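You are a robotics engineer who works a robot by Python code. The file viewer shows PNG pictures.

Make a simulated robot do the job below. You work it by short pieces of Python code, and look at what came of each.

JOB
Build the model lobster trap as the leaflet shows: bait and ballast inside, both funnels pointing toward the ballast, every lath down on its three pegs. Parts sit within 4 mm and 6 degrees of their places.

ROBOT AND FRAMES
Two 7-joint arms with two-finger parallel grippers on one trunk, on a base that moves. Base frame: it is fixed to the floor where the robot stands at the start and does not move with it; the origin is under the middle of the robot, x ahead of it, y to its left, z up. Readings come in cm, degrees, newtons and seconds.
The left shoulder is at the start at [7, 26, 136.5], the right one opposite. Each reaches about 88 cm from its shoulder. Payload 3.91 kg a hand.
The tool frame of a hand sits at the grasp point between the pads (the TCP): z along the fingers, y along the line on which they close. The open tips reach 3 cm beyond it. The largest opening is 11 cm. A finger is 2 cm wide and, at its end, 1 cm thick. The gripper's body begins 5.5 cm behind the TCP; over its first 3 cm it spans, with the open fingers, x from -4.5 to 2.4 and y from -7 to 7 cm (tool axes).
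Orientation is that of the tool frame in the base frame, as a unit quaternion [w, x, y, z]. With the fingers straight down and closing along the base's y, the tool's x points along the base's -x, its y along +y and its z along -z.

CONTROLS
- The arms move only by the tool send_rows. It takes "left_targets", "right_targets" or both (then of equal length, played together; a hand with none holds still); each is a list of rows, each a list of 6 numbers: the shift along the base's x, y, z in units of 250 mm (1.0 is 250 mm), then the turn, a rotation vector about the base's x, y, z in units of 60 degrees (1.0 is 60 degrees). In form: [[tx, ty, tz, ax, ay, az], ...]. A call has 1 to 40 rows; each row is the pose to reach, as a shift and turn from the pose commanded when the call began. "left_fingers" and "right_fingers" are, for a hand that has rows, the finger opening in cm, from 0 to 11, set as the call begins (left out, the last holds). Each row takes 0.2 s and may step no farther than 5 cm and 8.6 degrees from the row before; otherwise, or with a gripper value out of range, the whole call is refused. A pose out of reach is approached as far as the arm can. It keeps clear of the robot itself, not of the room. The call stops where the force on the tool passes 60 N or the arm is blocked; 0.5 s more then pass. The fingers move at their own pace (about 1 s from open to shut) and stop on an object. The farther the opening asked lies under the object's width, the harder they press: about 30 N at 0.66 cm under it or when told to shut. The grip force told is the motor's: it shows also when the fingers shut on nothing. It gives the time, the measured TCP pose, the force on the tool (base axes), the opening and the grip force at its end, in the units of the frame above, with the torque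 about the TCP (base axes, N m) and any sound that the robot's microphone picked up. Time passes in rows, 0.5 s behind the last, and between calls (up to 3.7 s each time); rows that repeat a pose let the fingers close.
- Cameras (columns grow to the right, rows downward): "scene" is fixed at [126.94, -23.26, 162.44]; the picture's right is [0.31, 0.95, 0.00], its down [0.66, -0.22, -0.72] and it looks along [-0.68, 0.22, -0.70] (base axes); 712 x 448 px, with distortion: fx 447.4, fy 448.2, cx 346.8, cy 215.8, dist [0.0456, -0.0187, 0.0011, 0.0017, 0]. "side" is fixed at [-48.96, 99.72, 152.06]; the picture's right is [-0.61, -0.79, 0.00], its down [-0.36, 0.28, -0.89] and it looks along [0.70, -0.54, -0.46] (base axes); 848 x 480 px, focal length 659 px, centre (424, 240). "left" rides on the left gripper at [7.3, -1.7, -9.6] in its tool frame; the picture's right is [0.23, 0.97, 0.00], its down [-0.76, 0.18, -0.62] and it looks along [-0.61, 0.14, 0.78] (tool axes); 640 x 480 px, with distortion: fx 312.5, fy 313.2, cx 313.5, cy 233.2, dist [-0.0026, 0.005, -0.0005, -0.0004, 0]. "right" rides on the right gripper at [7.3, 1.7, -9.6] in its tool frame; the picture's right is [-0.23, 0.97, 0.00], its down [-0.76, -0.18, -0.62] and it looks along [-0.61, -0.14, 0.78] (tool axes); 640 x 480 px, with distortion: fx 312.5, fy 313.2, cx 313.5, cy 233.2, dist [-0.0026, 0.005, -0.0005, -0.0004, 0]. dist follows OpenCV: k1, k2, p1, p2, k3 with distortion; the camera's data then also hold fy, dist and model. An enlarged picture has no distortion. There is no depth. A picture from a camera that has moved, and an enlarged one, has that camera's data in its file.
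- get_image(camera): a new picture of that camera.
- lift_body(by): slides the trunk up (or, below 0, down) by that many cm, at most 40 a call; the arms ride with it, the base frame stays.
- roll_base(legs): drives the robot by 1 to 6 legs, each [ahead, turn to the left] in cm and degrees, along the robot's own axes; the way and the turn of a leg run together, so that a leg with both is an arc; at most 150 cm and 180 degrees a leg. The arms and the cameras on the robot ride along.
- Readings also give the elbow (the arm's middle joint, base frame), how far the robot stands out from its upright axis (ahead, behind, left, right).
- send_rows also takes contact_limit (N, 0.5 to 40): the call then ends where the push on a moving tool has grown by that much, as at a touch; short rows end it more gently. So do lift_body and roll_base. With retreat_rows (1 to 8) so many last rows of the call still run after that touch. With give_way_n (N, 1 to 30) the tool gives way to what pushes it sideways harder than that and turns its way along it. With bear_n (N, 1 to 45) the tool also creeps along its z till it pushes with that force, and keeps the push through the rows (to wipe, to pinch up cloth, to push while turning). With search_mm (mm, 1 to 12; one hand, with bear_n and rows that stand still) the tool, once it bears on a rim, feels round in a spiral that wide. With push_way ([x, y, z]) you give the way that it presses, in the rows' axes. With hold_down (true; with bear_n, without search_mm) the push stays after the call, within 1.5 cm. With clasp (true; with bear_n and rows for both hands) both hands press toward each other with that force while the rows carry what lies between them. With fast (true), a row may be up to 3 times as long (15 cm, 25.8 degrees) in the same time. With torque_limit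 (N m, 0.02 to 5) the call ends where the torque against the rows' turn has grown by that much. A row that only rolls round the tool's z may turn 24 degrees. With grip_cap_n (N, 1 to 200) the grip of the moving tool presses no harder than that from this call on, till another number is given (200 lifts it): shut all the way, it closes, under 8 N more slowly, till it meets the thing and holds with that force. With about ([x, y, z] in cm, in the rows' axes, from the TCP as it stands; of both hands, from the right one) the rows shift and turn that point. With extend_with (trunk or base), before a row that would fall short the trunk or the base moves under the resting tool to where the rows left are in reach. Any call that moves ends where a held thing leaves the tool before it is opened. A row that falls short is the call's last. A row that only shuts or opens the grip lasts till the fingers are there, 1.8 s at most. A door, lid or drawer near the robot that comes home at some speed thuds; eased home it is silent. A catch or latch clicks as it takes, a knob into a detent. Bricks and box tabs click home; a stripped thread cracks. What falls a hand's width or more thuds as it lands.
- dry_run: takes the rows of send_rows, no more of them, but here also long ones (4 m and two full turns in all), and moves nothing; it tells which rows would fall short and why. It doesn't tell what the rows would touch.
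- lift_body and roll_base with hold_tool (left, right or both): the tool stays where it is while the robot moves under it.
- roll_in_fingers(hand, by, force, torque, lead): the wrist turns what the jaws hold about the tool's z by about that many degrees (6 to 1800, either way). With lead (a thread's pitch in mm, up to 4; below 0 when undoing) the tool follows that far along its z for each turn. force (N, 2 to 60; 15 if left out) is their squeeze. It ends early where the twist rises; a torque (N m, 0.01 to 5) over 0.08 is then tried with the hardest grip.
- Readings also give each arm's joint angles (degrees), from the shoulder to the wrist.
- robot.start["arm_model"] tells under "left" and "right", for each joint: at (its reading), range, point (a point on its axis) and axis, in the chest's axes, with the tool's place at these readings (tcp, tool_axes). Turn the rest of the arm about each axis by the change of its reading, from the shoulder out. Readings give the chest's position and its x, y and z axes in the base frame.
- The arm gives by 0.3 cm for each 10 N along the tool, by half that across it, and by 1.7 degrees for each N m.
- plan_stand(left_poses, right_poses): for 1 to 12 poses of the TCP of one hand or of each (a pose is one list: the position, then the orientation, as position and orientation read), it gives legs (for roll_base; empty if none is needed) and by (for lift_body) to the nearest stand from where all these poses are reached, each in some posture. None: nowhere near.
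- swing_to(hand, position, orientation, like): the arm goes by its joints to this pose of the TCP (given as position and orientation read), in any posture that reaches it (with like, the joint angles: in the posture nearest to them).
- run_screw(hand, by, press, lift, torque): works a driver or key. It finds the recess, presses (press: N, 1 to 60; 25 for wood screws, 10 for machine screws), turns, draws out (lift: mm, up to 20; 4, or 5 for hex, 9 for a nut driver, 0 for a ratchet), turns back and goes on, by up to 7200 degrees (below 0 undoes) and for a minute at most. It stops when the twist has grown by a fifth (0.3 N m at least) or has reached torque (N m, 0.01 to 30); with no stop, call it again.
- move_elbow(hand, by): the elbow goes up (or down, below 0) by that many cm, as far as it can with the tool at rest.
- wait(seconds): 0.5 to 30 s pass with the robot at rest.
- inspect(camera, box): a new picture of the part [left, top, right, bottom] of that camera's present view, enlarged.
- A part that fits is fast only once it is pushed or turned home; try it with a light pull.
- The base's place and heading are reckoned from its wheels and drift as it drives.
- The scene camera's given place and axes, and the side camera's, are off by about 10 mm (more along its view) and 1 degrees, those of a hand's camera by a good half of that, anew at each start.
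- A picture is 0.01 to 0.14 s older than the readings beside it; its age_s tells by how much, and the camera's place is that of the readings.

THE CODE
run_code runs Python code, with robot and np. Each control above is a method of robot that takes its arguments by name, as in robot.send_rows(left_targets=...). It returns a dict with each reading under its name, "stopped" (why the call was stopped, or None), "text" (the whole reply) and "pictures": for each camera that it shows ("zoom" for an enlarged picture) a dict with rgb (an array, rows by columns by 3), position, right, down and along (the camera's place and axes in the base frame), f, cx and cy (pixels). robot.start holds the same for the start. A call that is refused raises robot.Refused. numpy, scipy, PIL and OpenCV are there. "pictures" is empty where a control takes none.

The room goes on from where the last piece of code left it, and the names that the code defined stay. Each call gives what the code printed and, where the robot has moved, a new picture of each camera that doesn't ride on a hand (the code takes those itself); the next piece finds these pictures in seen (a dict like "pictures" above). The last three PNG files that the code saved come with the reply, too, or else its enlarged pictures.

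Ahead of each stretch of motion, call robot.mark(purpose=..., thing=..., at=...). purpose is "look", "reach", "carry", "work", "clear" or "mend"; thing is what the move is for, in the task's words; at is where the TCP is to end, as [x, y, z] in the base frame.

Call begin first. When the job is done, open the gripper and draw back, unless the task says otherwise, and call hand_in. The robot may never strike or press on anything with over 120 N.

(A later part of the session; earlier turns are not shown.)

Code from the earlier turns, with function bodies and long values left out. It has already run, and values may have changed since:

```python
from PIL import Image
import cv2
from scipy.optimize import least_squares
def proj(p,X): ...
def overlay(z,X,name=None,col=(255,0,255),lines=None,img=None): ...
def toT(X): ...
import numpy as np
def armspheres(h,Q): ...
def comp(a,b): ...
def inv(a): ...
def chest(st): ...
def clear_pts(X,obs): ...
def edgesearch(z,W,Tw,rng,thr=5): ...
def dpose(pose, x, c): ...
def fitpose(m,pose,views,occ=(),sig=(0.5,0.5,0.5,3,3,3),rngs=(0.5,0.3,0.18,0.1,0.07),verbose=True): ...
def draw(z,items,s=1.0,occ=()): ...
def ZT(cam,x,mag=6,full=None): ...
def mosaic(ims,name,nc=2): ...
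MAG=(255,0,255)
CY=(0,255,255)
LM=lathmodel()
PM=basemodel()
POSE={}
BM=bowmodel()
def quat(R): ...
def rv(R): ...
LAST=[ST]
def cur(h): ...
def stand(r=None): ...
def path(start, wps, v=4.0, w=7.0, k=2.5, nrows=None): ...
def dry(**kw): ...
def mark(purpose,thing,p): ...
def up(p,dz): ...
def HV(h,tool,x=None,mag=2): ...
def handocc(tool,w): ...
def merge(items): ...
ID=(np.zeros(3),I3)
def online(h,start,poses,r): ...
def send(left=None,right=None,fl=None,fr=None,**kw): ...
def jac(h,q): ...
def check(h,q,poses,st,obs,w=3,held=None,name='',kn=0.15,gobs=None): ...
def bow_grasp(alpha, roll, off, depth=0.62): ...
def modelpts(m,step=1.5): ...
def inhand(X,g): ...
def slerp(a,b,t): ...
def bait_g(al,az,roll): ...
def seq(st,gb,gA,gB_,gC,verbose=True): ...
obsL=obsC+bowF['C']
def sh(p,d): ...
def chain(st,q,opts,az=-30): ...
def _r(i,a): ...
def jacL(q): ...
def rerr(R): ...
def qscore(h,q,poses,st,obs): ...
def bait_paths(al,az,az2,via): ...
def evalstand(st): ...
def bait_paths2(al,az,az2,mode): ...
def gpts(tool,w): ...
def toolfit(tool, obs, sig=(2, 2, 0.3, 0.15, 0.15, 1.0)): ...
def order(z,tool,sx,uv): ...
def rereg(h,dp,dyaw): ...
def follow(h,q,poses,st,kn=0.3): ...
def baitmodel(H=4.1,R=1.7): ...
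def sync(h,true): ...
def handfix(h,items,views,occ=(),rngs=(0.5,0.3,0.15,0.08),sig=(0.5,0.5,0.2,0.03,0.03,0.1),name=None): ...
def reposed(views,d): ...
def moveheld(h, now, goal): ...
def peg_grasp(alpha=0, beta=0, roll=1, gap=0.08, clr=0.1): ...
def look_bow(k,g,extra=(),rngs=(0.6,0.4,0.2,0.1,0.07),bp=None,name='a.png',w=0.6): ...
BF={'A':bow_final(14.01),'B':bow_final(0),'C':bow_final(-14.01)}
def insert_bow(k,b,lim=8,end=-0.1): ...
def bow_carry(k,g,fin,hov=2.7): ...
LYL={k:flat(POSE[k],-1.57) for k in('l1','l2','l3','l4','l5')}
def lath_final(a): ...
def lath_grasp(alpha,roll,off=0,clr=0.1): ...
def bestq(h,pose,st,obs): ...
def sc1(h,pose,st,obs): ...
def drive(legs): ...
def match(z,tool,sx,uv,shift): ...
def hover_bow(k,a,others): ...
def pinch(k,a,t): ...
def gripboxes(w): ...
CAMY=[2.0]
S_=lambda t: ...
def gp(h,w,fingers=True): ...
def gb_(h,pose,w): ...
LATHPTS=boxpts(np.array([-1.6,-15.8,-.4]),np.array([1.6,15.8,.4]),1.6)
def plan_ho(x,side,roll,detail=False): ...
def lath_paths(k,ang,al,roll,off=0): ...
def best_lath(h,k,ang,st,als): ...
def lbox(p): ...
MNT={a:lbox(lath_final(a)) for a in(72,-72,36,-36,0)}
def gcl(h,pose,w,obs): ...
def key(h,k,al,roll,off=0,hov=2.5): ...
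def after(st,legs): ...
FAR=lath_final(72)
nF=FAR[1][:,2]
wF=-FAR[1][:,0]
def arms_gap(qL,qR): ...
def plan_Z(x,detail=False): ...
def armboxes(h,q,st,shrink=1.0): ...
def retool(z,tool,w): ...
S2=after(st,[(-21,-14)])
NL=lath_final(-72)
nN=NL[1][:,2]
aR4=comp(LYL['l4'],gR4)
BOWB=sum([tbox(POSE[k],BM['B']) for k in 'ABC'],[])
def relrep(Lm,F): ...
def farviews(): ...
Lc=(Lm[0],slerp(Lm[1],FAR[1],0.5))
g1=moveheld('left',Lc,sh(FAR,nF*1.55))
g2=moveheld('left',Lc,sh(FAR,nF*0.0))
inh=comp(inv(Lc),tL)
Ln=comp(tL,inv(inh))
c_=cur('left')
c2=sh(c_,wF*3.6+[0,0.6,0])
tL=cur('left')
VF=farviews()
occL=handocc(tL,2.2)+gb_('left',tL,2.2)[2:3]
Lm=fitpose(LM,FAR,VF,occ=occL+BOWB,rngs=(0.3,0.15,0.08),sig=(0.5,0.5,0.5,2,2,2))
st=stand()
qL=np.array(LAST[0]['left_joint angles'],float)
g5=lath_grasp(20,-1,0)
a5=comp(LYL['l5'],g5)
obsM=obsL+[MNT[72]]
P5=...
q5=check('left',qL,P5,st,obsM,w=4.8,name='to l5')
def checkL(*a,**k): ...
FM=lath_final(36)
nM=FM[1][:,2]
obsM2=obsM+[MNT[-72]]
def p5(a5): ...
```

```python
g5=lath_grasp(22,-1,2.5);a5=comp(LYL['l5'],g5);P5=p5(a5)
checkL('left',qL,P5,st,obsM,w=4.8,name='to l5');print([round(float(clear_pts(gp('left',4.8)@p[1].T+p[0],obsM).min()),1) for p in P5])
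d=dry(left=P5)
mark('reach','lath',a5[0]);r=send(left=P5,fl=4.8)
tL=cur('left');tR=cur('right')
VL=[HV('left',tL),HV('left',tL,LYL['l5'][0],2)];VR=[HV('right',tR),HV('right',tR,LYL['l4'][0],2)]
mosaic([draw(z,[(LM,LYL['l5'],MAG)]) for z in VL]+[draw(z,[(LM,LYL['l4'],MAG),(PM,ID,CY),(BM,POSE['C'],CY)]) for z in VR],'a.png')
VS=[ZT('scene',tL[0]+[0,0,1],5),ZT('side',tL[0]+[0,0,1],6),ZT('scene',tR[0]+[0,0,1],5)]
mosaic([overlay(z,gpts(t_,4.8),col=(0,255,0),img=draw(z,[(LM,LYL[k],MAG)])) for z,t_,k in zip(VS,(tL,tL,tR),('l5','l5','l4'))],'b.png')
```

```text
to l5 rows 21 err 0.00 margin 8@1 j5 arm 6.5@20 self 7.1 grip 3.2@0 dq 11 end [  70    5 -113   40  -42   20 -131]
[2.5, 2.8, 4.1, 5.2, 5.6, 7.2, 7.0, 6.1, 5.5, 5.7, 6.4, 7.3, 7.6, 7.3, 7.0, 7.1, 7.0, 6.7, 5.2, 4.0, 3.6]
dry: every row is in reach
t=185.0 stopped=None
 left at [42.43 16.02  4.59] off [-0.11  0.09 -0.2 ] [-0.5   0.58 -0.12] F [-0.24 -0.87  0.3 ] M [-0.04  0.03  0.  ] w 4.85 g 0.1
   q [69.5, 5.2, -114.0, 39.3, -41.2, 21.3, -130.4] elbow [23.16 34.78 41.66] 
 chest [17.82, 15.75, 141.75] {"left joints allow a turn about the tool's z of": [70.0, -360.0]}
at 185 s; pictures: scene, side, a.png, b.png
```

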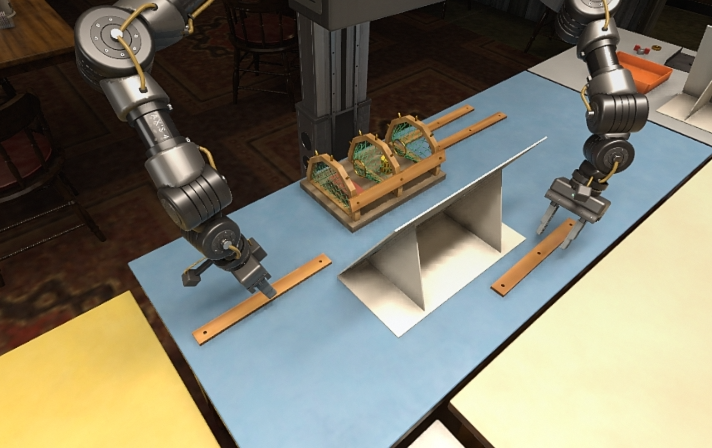

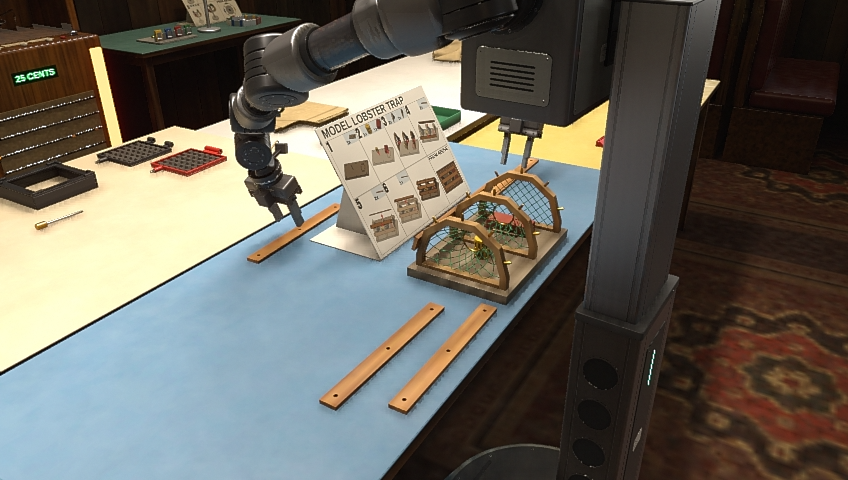

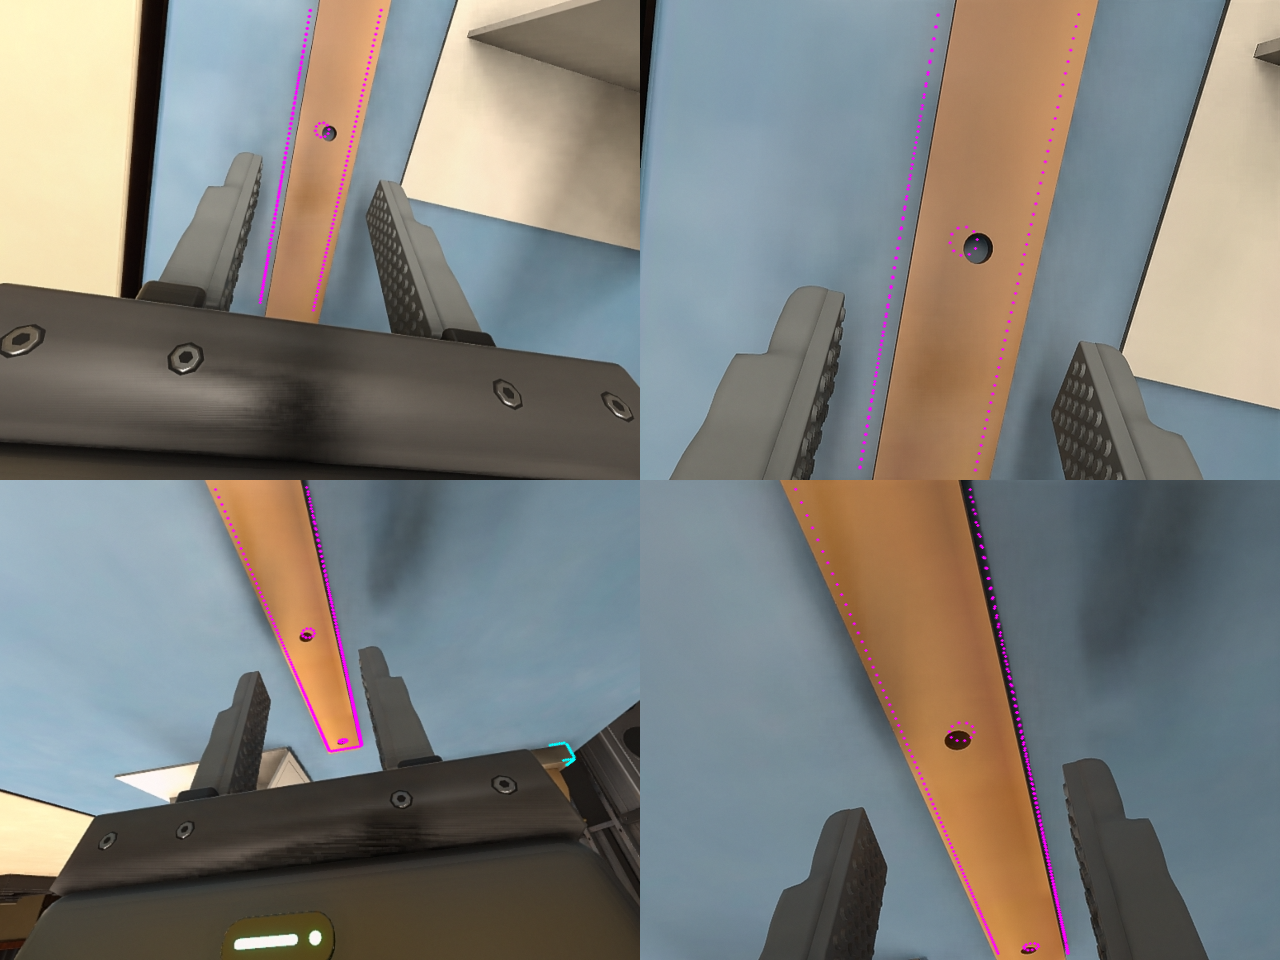

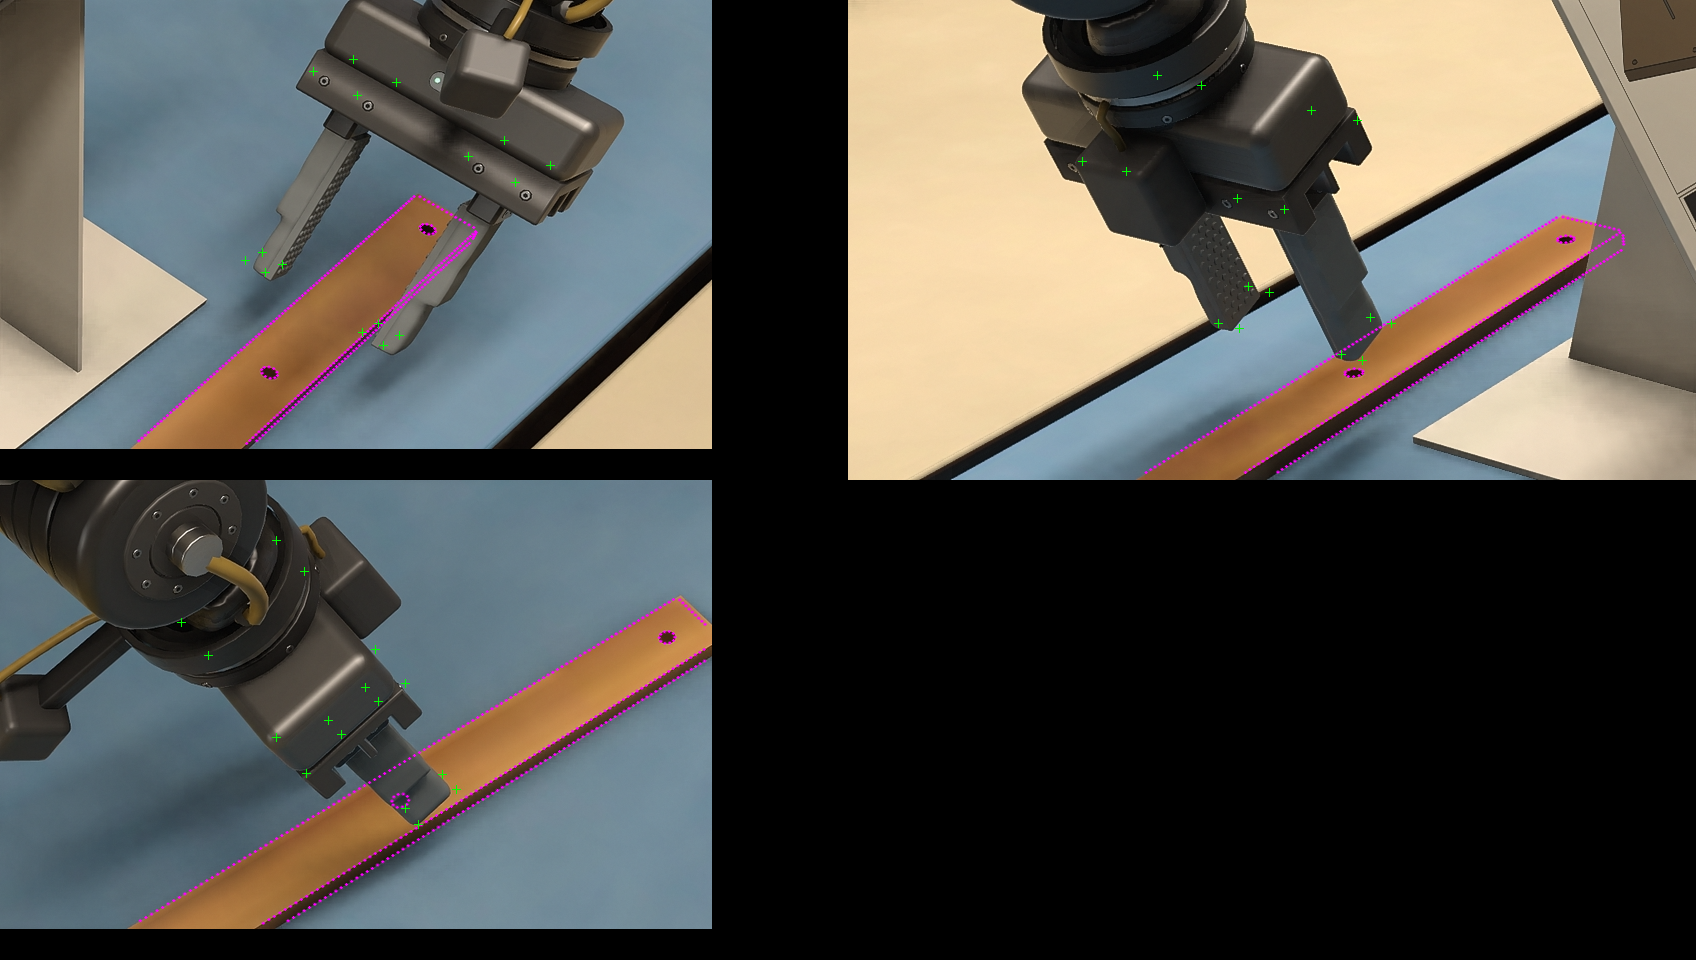

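```python
t1=toolfit(tL,[match(VS[0],tL,1,[(324,81),(368,105),(478,168),(526,195)],np.array([10,11])),match(VS[1],tL,-1,[(224,167),(379,204),(425,214)],np.array([-10,5]))],sig=(2,2,1,0.7,0.7,1.0))
print('screws',t1[0]-tL[0],rv(t1[1]@tL[1].T))
t2=handfix('left',[(LM,LYL['l5'])],VL,rngs=(0.6,0.4,0.2,0.1),sig=(0.7,0.7,0.5,0.3,0.3,0.7))
t3=handfix('right',[(LM,LYL['l4']),(PM,ID)],VR,rngs=(0.4,0.2,0.1),sig=(0.5,0.5,0.5,0.3,0.3,0.5),name='a.png')
# base and bows again
VB=[ZT('scene',[5,-10,3],5),ZT('scene',[5,8,3],5),ZT('side',[0,12,3],6),ZT('side',[-3,-8,5],6)]
TRAPM=merge([(PM,ID)]+[(BM,BF[k]) for k in 'ABC']+[(LM,FAR)])
TP=fitpose(TRAPM,ID,VB,rngs=(0.25,0.15,0.08),sig=(0.5,0.5,0.02,0.02,0.02,1));print(TP[0],rv(TP[1]))
mosaic([draw(z,[(TRAPM,TP,MAG)]) for z in VB],'b.png')
```

```text
tool d [ 0.51 -0.1  -0.26 -1.06  0.47  0.08] rms 0.40057438934896866
screws [ 0.51 -0.1  -0.26] [-1.06  0.47  0.08]
fit d [-0.39  0.07  0.08 -0.13  0.01  0.41] sd [0.01 0.03 0.07 0.6  0.56 0.11] inl ['137/146', '102/111']
left true-cmd [ 0.42 -0.09 -0.07] [ 0.13 -0.01 -0.41]
fit d [-0.04 -1.34  0.6  -0.47 -1.48 -0.07] sd [0.01 0.04 0.02 0.11 0.14 0.03] inl ['182/253', '171/198']
right true-cmd [ 0.2   1.31 -0.99] [0.47 1.48 0.07]
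fit d [-0.02 -0.02 -0.    0.    0.12 -0.01] sd [0.   0.   0.   0.01 0.02 0.01] inl ['903/1389', '856/1405', '673/1025', '788/1137']
[-0.03 -0.02  0.  ] [ 0.    0.12 -0.01]
at 185 s; pictures: a.png, b.png
```

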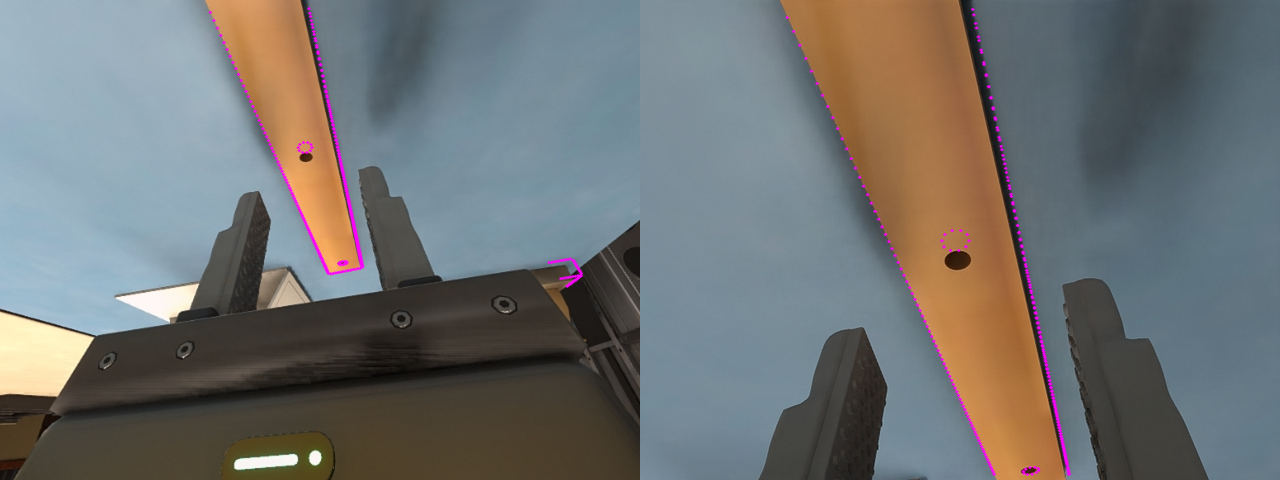

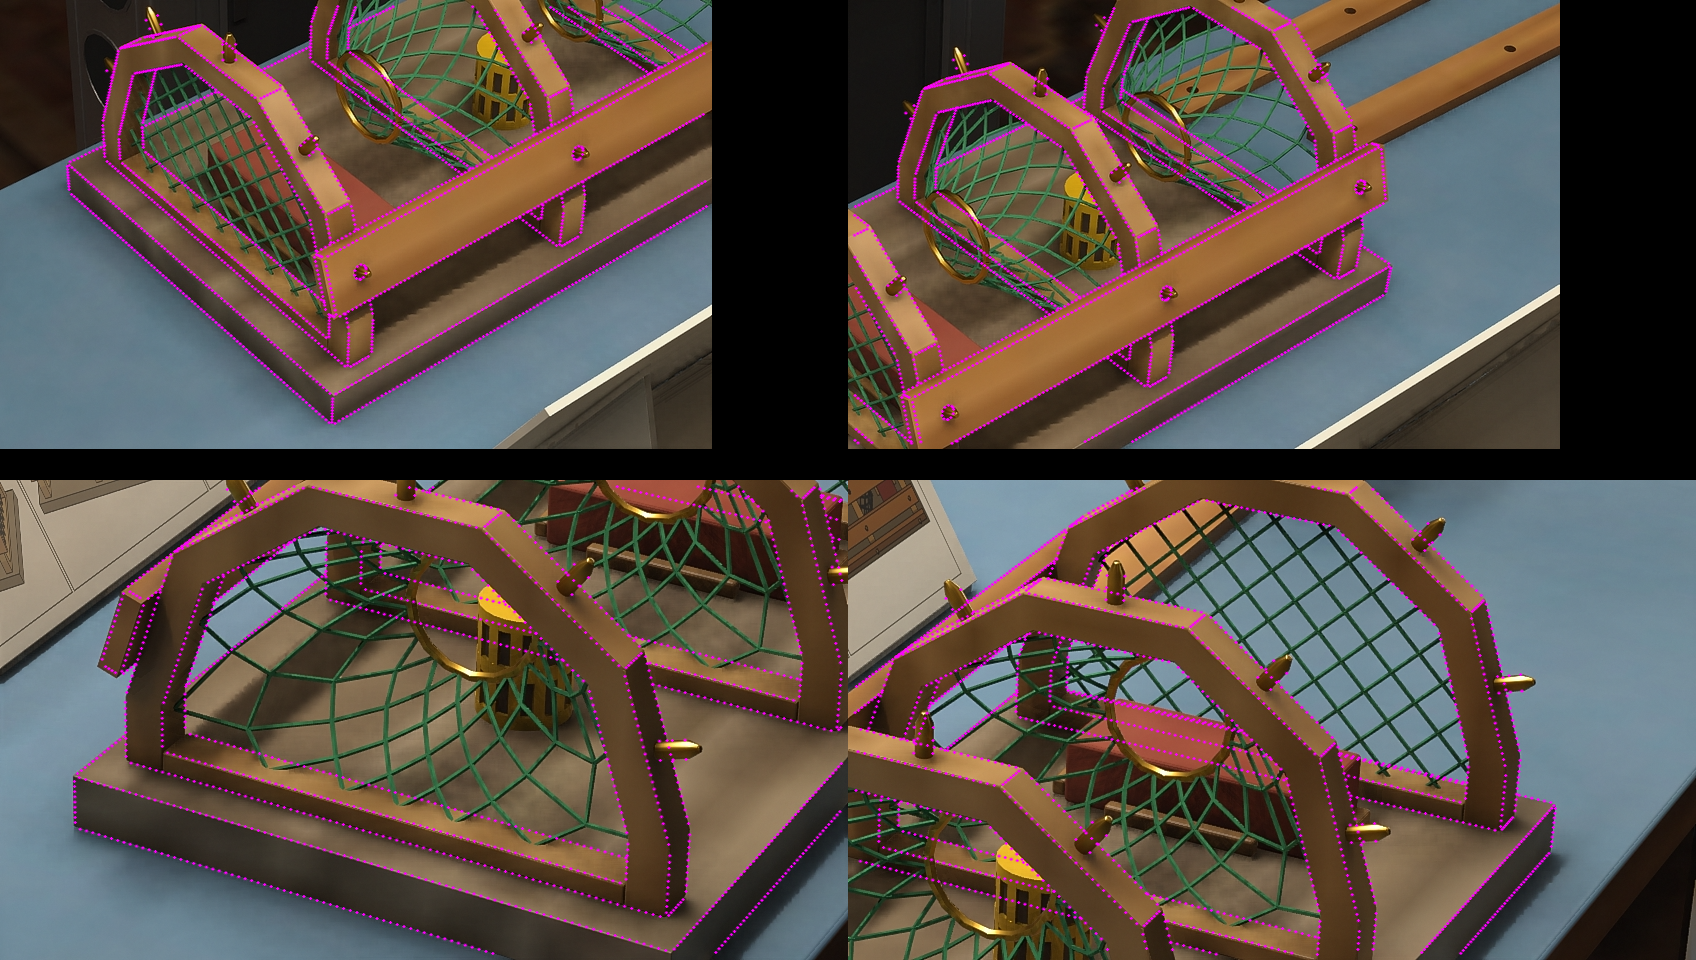

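```python
def darkblob(z,uv,rad):
    g=cv2.cvtColor(z['rgb'],cv2.COLOR_RGB2GRAY).astype(float);u0,v0=int(round(uv[0])),int(round(uv[1]))
    s=g[max(0,v0-rad):v0+rad+1,max(0,u0-rad):u0+rad+1];th=(np.percentile(s,5)+np.median(s))/2;yy,xx=np.nonzero(s<th);return np.array([xx.mean()+max(0,u0-rad),yy.mean()+max(0,v0-rad)])
z=VR[1];h0=darkblob(z,(318,260),22);h1=darkblob(z,(389,469),9);print(h0,h1)
Lp=LYL['l4'];HX=np.array([[0,0,0.4],[0,14.01,0.4]])@Lp[1].T+Lp[0]
for dz in(0,-0.15,-0.3,-0.45,-0.6):
    def res(x):
        t=dpose(tR,np.r_[x[0],x[1],dz,x[2:]],tR[0]);return np.r_[((proj(retool(z,t,4.85),HX)-[h0,h1])/0.5).ravel(),x[2:]/0.4]
    s=least_squares(res,np.zeros(5));t=dpose(tR,np.r_[s.x[0],s.x[1],dz,s.x[2:]],tR[0]);zz=[retool(v,t,4.85) for v in VR]
    X=np.array([[sx*1.6,y,0.4] for y in(-6,-3,0,4) for sx in(-1,1)])@Lp[1].T+Lp[0];q,n,ok=edgesearch(zz[1],X,np.tile(Lp[1][:,1],(len(X),1)),7)
    e=((proj(zz[1],X)-q)*n).sum(1);print(dz,np.round(s.x,2),round(s.cost,1),np.round(e,1),ok)
Image.fromarray(overlay(VS[2],gpts(tR,4.85),col=(0,255,0))).resize((1424,896),Image.BICUBIC).save('a.png')
```

```text
[317.28 259.86] [388.04 470.14]
0 [-0.18 -0.26 -0.14 -0.   -0.03] 0.1 [ 1.6 -1.3  1.4 -1.1  1.1 -0.8  1.  -0.6] [ True  True  True  True  True  True  True  True]
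-0.15 [-0.16 -0.15  0.14  0.    0.02] 0.1 [ 0.5 -0.3  0.6 -0.3  0.4 -0.2  0.5 -0.2] [ True  True  True  True  True  True  True  True]
-0.3 [-0.13 -0.03  0.44  0.    0.07] 0.7 [-0.6  0.8 -0.2  0.5 -0.2  0.5  0.   0.3] [ True  True  True  True  True  True  True  True]
-0.45 [-0.11  0.08  0.73  0.01  0.12] 1.8 [-1.8  1.9 -1.1  1.4 -0.9  1.1 -0.5  0.7] [ True  True  True  True  True  True  True  True]
-0.6 [-0.09  0.2   1.02  0.01  0.16] 3.6 [-3.1  3.  -2.   2.2 -1.6  1.8 -1.   1.2] [ True  True  True  True  True  True  True  True]
at 185 s; pictures: a.png
```

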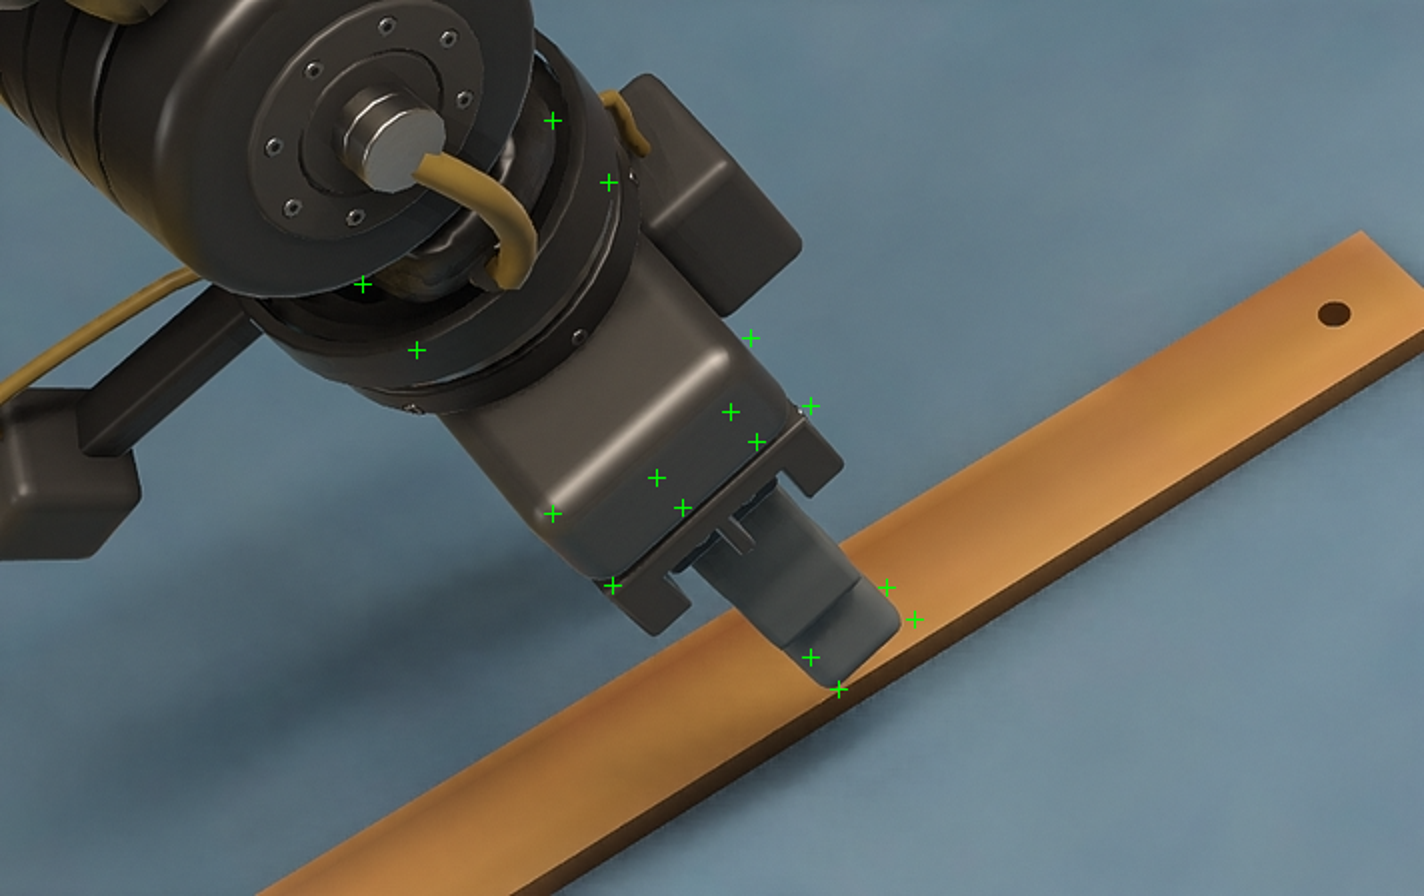

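```python
sync('right',dpose(tR,np.array([-0.15,-0.12,-0.2,0.2,0,0.03]),tR[0]));sync('left',dpose(tL,np.array([0.44,-0.1,-0.17,-0.6,0.3,-0.3]),tL[0]))
PLd=path(cur('left'),[(*up(a5,1),1.0),(*a5,0.5)],k=1,nrows=6);PRd=path(cur('right'),[(*up(aR4,1),1.0),(*aR4,0.5)],k=1,nrows=6)
mark('reach','laths',a5[0])
r=send(left=PLd,right=PRd,contact_limit=6)
if not r['stopped']:
    r=send(left=[cur('left')]*2,right=[cur('right')]*2,fl=0,fr=0)
tL=cur('left');tR=cur('right')
VL=[HV('left',tL),HV('left',tL,LYL['l5'][0]+[0,1,0],2)];VR=[HV('right',tR),HV('right',tR,LYL['l4'][0],2)]
mosaic([draw(z,[(LM,LYL['l5'],MAG)]) for z in VL]+[draw(z,[(LM,LYL['l4'],MAG)]) for z in VR],'a.png')
```

```text
t=187.0 stopped=None
 left at [41.94 16.19  1.34] off [-0.6   0.26  0.05] [-0.24  0.29  0.36] F [-1.09 -0.32 -0.2 ] M [-0.    0.02  0.  ] w 4.83 g 0.2
   q [65.6, 1.6, -117.1, 30.6, -38.0, 24.6, -131.3] elbow [21.84 32.65 39.01]
 right at [ 13.51 -43.06   1.26] off [-0.46  0.08 -0.03] [ 0.07 -0.29  0.25] F [ 0.3  -0.87  0.3 ] M [-0.01 -0.01 -0.01] w 4.85 g 0.0
   q [53.5, 65.1, -102.6, 74.6, -39.7, 16.8, 6.0] elbow [ -2.33 -49.65  44.43] 
 chest [17.83, 15.72, 141.75] {"left joints allow a turn about the tool's z of": [70.0, -320.0], "right joints allow a turn about the tool's z of": [180.0, -190.0]}
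t=187.7 stopped=None
 left at [41.89 16.21  1.34] off [-0.65  0.29  0.05] [-0.24  0.29  0.36] F [ 0.06 -0.13  0.6 ] M [ 0.03  0.02 -0.02] w 3.09 g 30.2
   q [65.6, 1.8, -117.0, 31.1, -38.0, 24.2, -131.3] elbow [21.69 32.63 38.98]
 right at [ 13.55 -43.04   1.24] off [-0.42  0.1  -0.05] [ 0.07 -0.29  0.25] F [-0.78  0.2  -0.1 ] M [-0.01  0.01 -0.02] w 3.14 g 30.1
   q [53.5, 65.0, -102.6, 74.4, -39.7, 16.9, 6.0] elbow [ -2.32 -49.67  44.3 ] 
 chest [17.81, 15.74, 141.75] {'left_mean force': [0.18, 0.13, 0.84], 'right_mean force': [-0.02, -0.08, 0.28], "left joints allow a turn about the tool's z of": [70.0, -320.0], "right joints allow a turn about the tool's z of": [180.0, -190.0]}
at 188 s; pictures: scene, side, a.png
```

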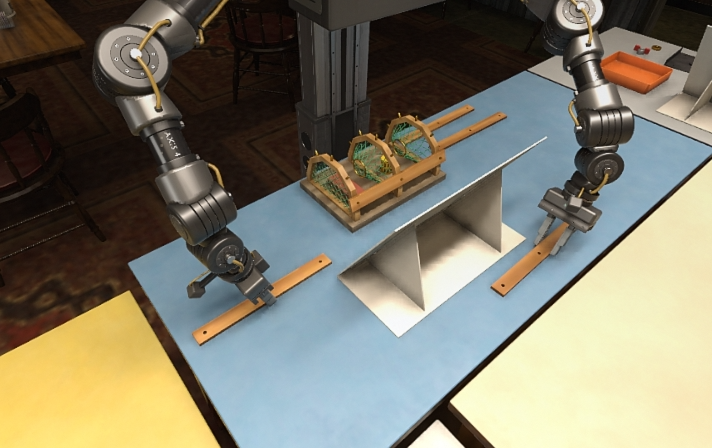

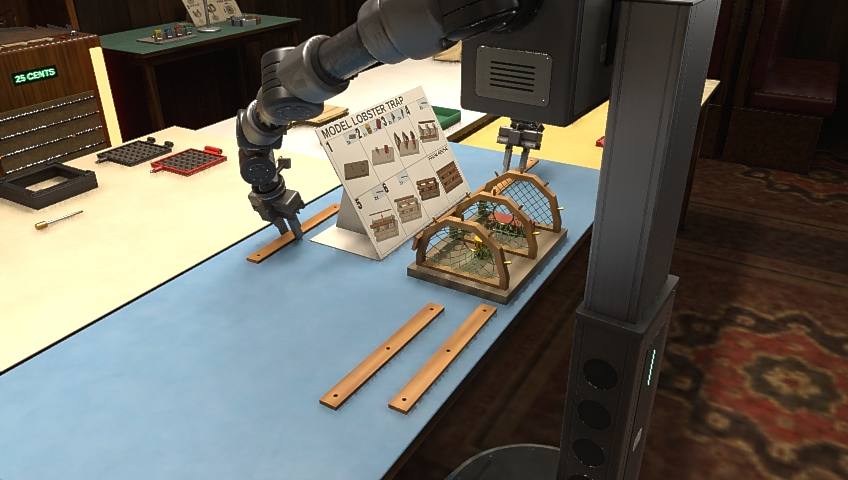

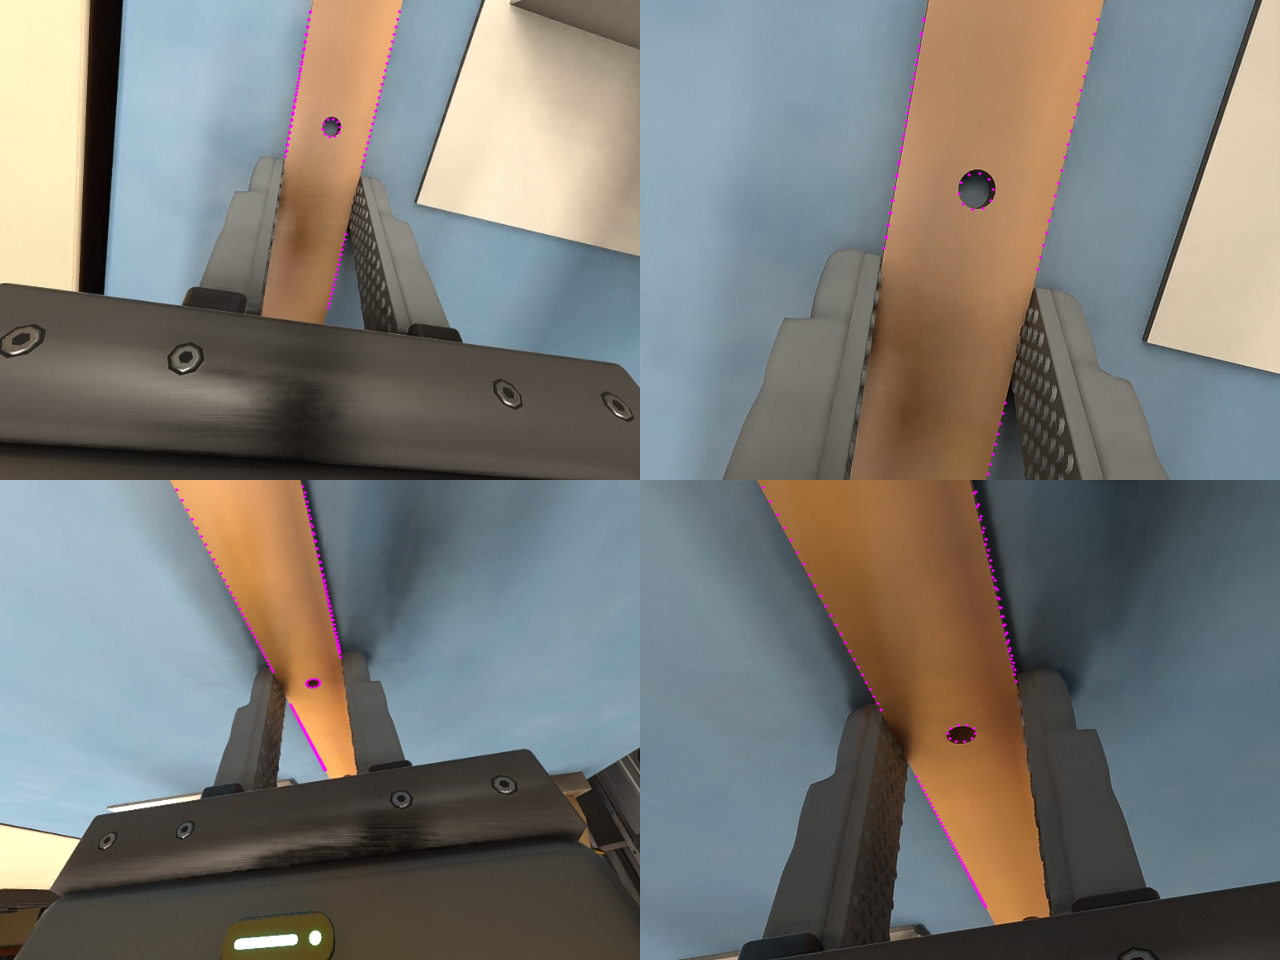

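```python
st=stand();qL=np.array(LAST[0]['left_joint angles'],float);qR=np.array(LAST[0]['right_joint angles'],float)
g5=comp(inv(LYL['l5']),tL);g4=comp(inv(LYL['l4']),tR)
topL=sh(tL,[1.5,3,33]);topR=sh(tR,[0,0,12])
PL=path(tL,[(*up(tL,1.5),1),(*sh(tL,[1.2,1.5,10]),3),(*topL,3.5)],k=2);PR=path(tR,[(*up(tR,1.5),1),(*topR,1.5)],k=2,nrows=len(PL))
q1=checkL('left',qL,PL,st,obsM,w=3.2,held=inhand(LATHPTS,g5),name='lift L');q2=check('right',qR,PR,st,obsM,w=3.2,held=inhand(LATHPTS,g4),name='lift R')
for f in(0,0.2,0.4,0.6,0.8,1):
    s=after(st,[(-21*f,-14*f)]);T_=comp(chest(s),inv(chest(st)));l=comp(T_,topL);rr=comp(T_,topR)
    CL,rl=armspheres('left',q1);c=chest(s)
    print(f,np.round(l[0]),np.round(rr[0]),round(float(clear_pts(np.vstack([inhand(LATHPTS,g5),gp('left',3.2)])@l[1].T+l[0],obsM).min()),1),round(float(clear_pts(np.vstack([inhand(LATHPTS,g4),gp('right',3.2)])@rr[1].T+rr[0],obsM).min()),1),round(float((clear_pts(CL@c[1].T+c[0],obsM)-rl).min()),1))
d=dry(left=PL,right=PR)
mark('carry','laths',topL[0]);r=send(left=PL,right=PR)
tL=cur('left');tR=cur('right');L5=comp(tL,inv(g5));L4=comp(tR,inv(g4))
V=[HV('left',tL),HV('right',tR),ZT('side',L5[0],3),ZT('scene',L4[0],3)]
mosaic([draw(z,[(LM,p,MAG)]) for z,p in zip(V,(L5,L4,L5,L4))],'a.png')
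```

```text
lift L rows 13 err 0.00 margin 19@12 j5 arm 5.0@0 self 8.4 grip 5.0@6 dq 6 held 3.1@2 end [  99   20 -102   71  -65   22 -118]
lift R rows 13 err 0.00 margin 28@12 j5 arm 13.4@0 self 20.1 grip 7.8@0 dq 2 held 1.6@2 end [ 68  76 -99  92 -56  14  10]
0 [44. 19. 34.] [ 14. -43.  13.] 10.6 8.7 23.2
0.2 [40. 16. 34.] [  7. -44.  13.] 7.6 12.0 21.2
0.4 [36. 13. 34.] [  0. -45.  13.] 6.3 12.0 19.9
0.6 [32. 11. 34.] [ -7. -46.  13.] 6.3 12.0 19.4
0.8 [28.  9. 34.] [-14. -46.  13.] 7.2 12.0 19.8
1 [24.  7. 34.] [-21. -46.  13.] 9.3 12.2 21.0
dry: every row is in reach
t=190.7 stopped=None
 left at [43.6  19.2  34.35] off [-0.44  0.27  0.06] [-0.01  0.16  0.29] F [ 0.17  0.69 -0.2 ] M [ 0.05 -0.02 -0.02] w 3.09 g 30.2
   q [99.1, 20.8, -102.7, 73.2, -63.3, 21.9, -116.3] elbow [24.44 44.94 61.08]
 right at [ 13.52 -43.04  13.29] off [-0.45  0.1  -0.  ] [-0.01 -0.18  0.17] F [ 0.48  0.13 -0.2 ] M [-0.02 -0.05 -0.02] w 3.14 g 29.4
   q [65.5, 76.9, -96.6, 92.3, -56.0, 13.2, 10.0] elbow [ -6.79 -52.71  50.77] 
 chest [17.85, 15.72, 141.74] {"left joints allow a turn about the tool's z of": [80.0, -300.0], "right joints allow a turn about the tool's z of": [160.0, -180.0]}
at 191 s; pictures: scene, side, a.png
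```

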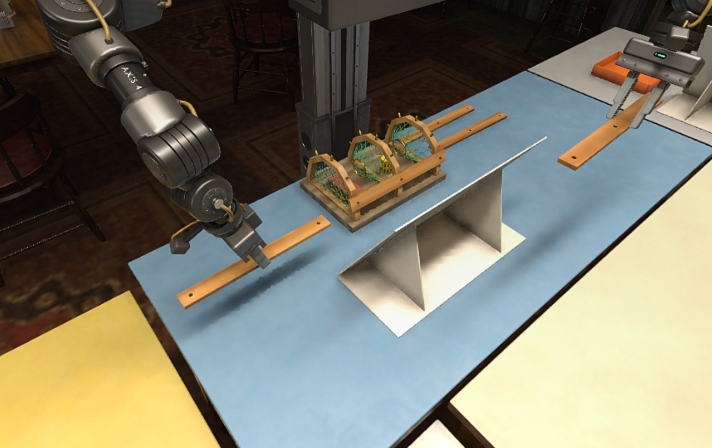

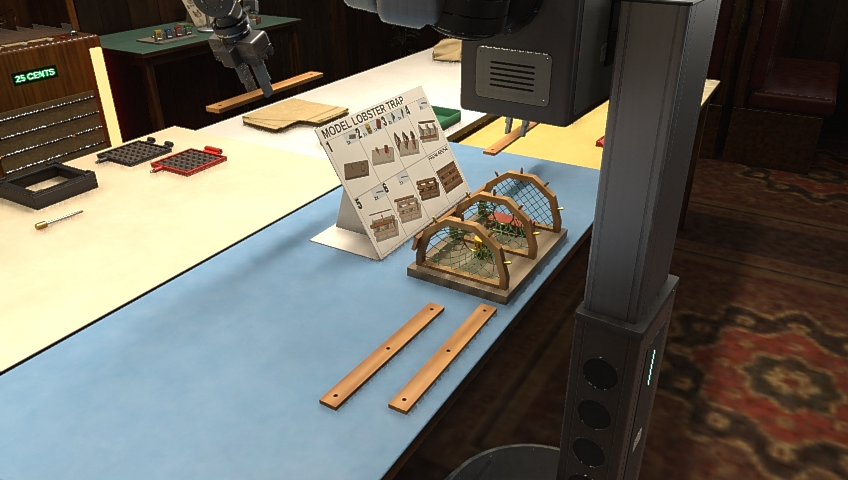

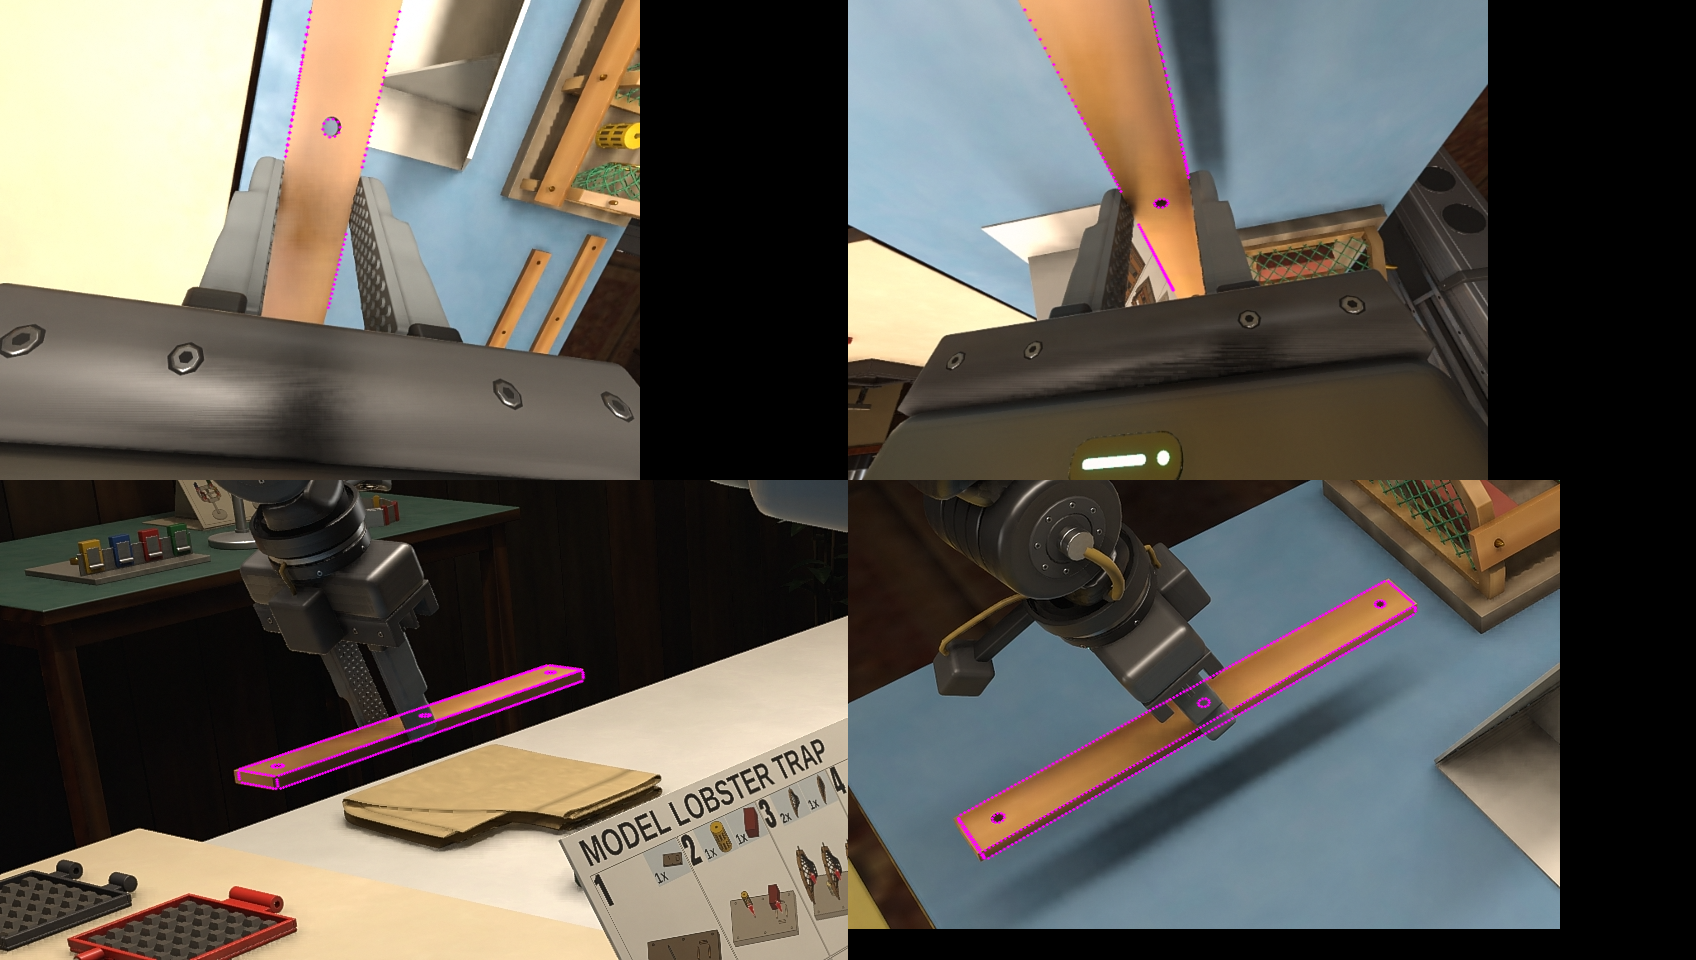

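```python
z=seen['scene']
def floorpt(uv):
    d=np.array(z['along'])+np.array(z['right'])*(uv[0]-z['cx'])/z['f']+np.array(z['down'])*(uv[1]-z['cy'])/z['f'];p=np.array(z['position']);return toT(p+d*(-p[2]/d[2]))
print([np.round(floorpt(uv)) for uv in((235,103),(292,105),(102,240),(60,262))])
st=stand();S2=after(st,[(-21,-14)]);print(np.round(S2,1))
qL=np.array(LAST[0]['left_joint angles'],float)
l=comp(comp(chest(S2),inv(chest(st))),tL);b=comp(FM,g5)
q=checkL('left',qL,path(l,[sh(b,nM*7),(*sh(b,nM*2.6),1.2),(*b,1)],k=2),S2,obsM2,w=3.2,name='far mid')
NM=lath_final(-36);nNM=NM[1][:,2];TOP=lath_final(0);obsM3=obsM2+[MNT[36]];obsM4=obsM3+[MNT[-36]]
for k1,k2 in(('l1','l2'),('l2','l1')):
  for al in(20,25):
    g=lath_grasp(al,-1,0);a=comp(LYL[k1],g)
    P=path(b,[(*sh(b,nM*3),1.2),(np.array([4,22,21.]),slerp(b[1],a[1],0.6)),(*up(a,9),3.5),(*a,1.5)],k=2);q2=checkL('left',q,P,S2,obsM3,w=4.8,name=f'{k1} {al} pick')
    b2=comp(NM,g);P=path(a,[(*up(a,1.5),1),(a[0]+[-2,-1,17],slerp(a[1],b2[1],0.5)),sh(b2,nNM*6+[0,3,0]),(*sh(b2,nNM*2.6),1.2)],k=2)
    q3=checkL('left',q2,P,S2,obsM3,w=3.2,held=inhand(LATHPTS,g),name='   near mid')
    g=lath_grasp(15,-1,0);a=comp(LYL[k2],g)
    P=path(P[-1],[(np.array([-8,24,20.]),slerp(b2[1],a[1],0.6)),(*up(a,9),3.5),(*a,1.5)],k=2);q4=checkL('left',q3,P,S2,obsM4,w=4.8,name=f'   {k2} pick')
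    b3=comp(TOP,g);P=path(a,[(*up(a,1.5),1),up(a,19),sh(b3,[0,3,6]),(*up(b3,2.6),1.2)],k=2);checkL('left',q4,P,S2,obsM4,w=3.2,held=inhand(LATHPTS,g),name='   top')
```

```text
[array([-198.,   54.,  -86.]), array([-170.,   83.,  -86.]), array([-125.,  -62.,  -86.]), array([-123.,  -82.,  -86.])]
[-41.1  14.2 -17.2  55.9]
far mid rows 14 err 0.00 margin 20@3 j5 arm 9.4@7 self 11.6 grip 6.5@13 dq 4 end [  71   13 -101   63  -60   31 -103]
l1 20 pick rows 22 err 0.00 margin 10@13 j4 arm 9.9@1 self 11.6 grip 6.2@0 dq 12 end [  37   64 -104  118  -17  -30 -140]
   near mid rows 19 err 8.92 margin 0@5 j4 arm 12.2@18 self 2.7 grip 7.2@0 dq 27 held 2.0@16 end [  26    8  -75  119  -45 -102 -138]
   l2 pick rows 20 err 36.09 margin 0@3 j3 arm 12.3@0 self 4.3 grip 7.4@19 dq 70 end [  68   59 -135  107  -16  -17 -131]
   top rows 21 err 0.00 margin 7@8 j4 arm 13.8@0 self 11.1 grip 7.7@0 dq 8 held 2.0@18 end [  91    4 -119  107  -48  -14  -65]
l1 25 pick rows 22 err 0.00 margin 12@13 j4 arm 9.9@1 self 11.6 grip 6.2@0 dq 12 end [  35   66 -104  116  -11  -23 -145]
   near mid rows 19 err 9.11 margin 0@5 j4 arm 12.2@18 self 2.9 grip 6.6@0 dq 41 held 2.0@16 end [  22    6  -65  120  -73  -99 -121]
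   l2 pick rows 20 err 33.27 margin 0@3 j3 arm 12.5@0 self 3.4 grip 7.4@19 dq 60 end [  68   59 -135  107  -16  -17 -131]
   top rows 21 err 0.00 margin 7@8 j4 arm 13.8@0 self 11.1 grip 7.7@0 dq 8 held 2.0@18 end [  91    4 -119  107  -48  -14  -65]
l2 20 pick rows 22 err 0.00 margin 21@11 j4 arm 9.9@1 self 11.6 grip 6.2@0 dq 12 end [  48   67 -105  105  -25  -13 -141]
   near mid rows 21 err 3.72 margin 0@7 j4 arm 12.8@20 self 4.3 grip 7.2@0 dq 24 held 2.0@18 end [  56    3 -124  119   35 -101 -164]
   l1 pick rows 19 err 36.89 margin 0@4 j3 arm 13.1@0 self 5.6 grip 7.4@18 dq 49 end [  59   56 -135  119  -10  -35 -129]
   top rows 20 err 5.25 margin 0@5 j4 arm 13.8@0 self 10.8 grip 7.7@0 dq 10 held 2.0@17 end [  94    2 -124  107  -43  -13  -63]
l2 25 pick rows 22 err 0.00 margin 22@11 j4 arm 9.9@1 self 11.6 grip 6.2@0 dq 12 end [  45   68 -104  103  -20   -6 -145]
   near mid rows 21 err 2.45 margin 0@8 j4 arm 12.7@20 self 4.5 grip 6.6@0 dq 13 held 2.0@18 end [  32   11  -81  121  -47  -97 -129]
   l1 pick rows 19 err 29.17 margin 0@3 j3 arm 12.8@0 self 5.6 grip 7.4@18 dq 67 end [  59   56 -135  119  -10  -35 -129]
   top rows 20 err 5.25 margin 0@5 j4 arm 13.8@0 self 10.8 grip 7.7@0 dq 10 held 2.0@17 end [  94    2 -124  107  -43  -13  -63]
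at 191 s; pictures: none, as the robot has not moved
```

```python
def seqtest(S,verbose=True,al2=20,al1=20):
    T_=comp(chest(S),inv(chest(st)));l=comp(T_,tL);out=[]
    def go(q,P,obs,name,held=None):
        s,q2=qscore('left',q,P,S,obs);out.append(round(float(s),1))
        if verbose: checkL('left',q,P,S,obs,w=4.0,name=name,held=held)
        return q2
    b=comp(NM,g5)
    q=go(qL,path(l,[(np.array([3,3.5,22.]),slerp(l[1],b[1],0.55)),(*sh(b,nNM*4.5),2.5),(*sh(b,nNM*2.6),1),(*b,1)],k=2),obsM2,'near mid')
    g=lath_grasp(al2,-1,0);a=comp(LYL['l2'],g)
    q=go(q,path(b,[(*sh(b,nNM*2.5),1.2),(np.array([0,8,20.]),slerp(b[1],a[1],0.7)),(np.array([3,27,18.]),a[1]),(*up(a,7),3.5),(*a,1.5)],k=2),obsM2+[MNT[-36]],'l2 pick')
    b=comp(FM,g)
    q=go(q,path(a,[(*up(a,1.5),1),(a[0]+[9,-2,17],slerp(a[1],b[1],0.4)),sh(b,nM*7+[0,3,0]),(*sh(b,nM*2.6),1.2),(*b,1)],k=2),obsM2+[MNT[-36]],'far mid',inhand(LATHPTS,g))
    g=lath_grasp(al1,-1,0);a=comp(LYL['l1'],g)
    q=go(q,path(b,[(*sh(b,nM*3),1.2),(np.array([7,24,18.]),slerp(b[1],a[1],0.6)),(*sh(a,[3,0,7]),3.5),(*up(a,3.5),1.5),(*a,1)],k=2),obsM4,'l1 pick')
    b=comp(TOP,g)
    q=go(q,path(a,[(*up(a,1.5),1),sh(a,[5,1,8]),sh(a,[11,-1,18]),sh(b,[1,3,6]),(*up(b,2.6),1.2),(*b,1)],k=2),obsM4,'top',inhand(LATHPTS,g))
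    rr=comp(T_,tR);b=comp(NL,g4)
    s,_=qscore('right',qR,path(rr,[(np.array([-18,-22,12.]),slerp(rr[1],b[1],0.7)),sh(b,nN*6+[0,-3,1]),(*sh(b,nN*2.6),1.2),(*b,1)],k=2),S,obsM)
    return out,round(float(s),1)
qR=np.array(LAST[0]['right_joint angles'],float)
for a_ in(-21,-24,-27):
    for t_ in(-4,-9,-14):
        print(a_,t_,seqtest(after(st,[(a_,t_)]),False))
```

```text
-21 -4 ([-40.5, -12.1, 4.4, 4.4, 6.6], 3.6)
-21 -9 ([-46.4, -24.2, 4.4, 5.9, 5.2], 5.6)
-21 -14 ([-47.4, -30.3, 4.7, 5.7, 3.9], 6.1)
-24 -4 ([-5.0, 1.6, 2.3, 2.6, 7.6], 4.6)
-24 -9 ([-13.5, 0.2, 4.0, 5.5, 6.9], 6.2)
-24 -14 ([-21.4, -6.5, 4.0, 5.8, 5.6], 6.8)
-27 -4 ([1.3, 4.2, -25.5, -166.0, -166.0], 5.8)
-27 -9 ([0.1, 3.3, 1.7, 2.1, 9.0], 6.9)
-27 -14 ([-0.1, 1.8, 4.0, 5.7, 7.5], 7.7)
at 191 s; pictures: none, as the robot has not moved
```

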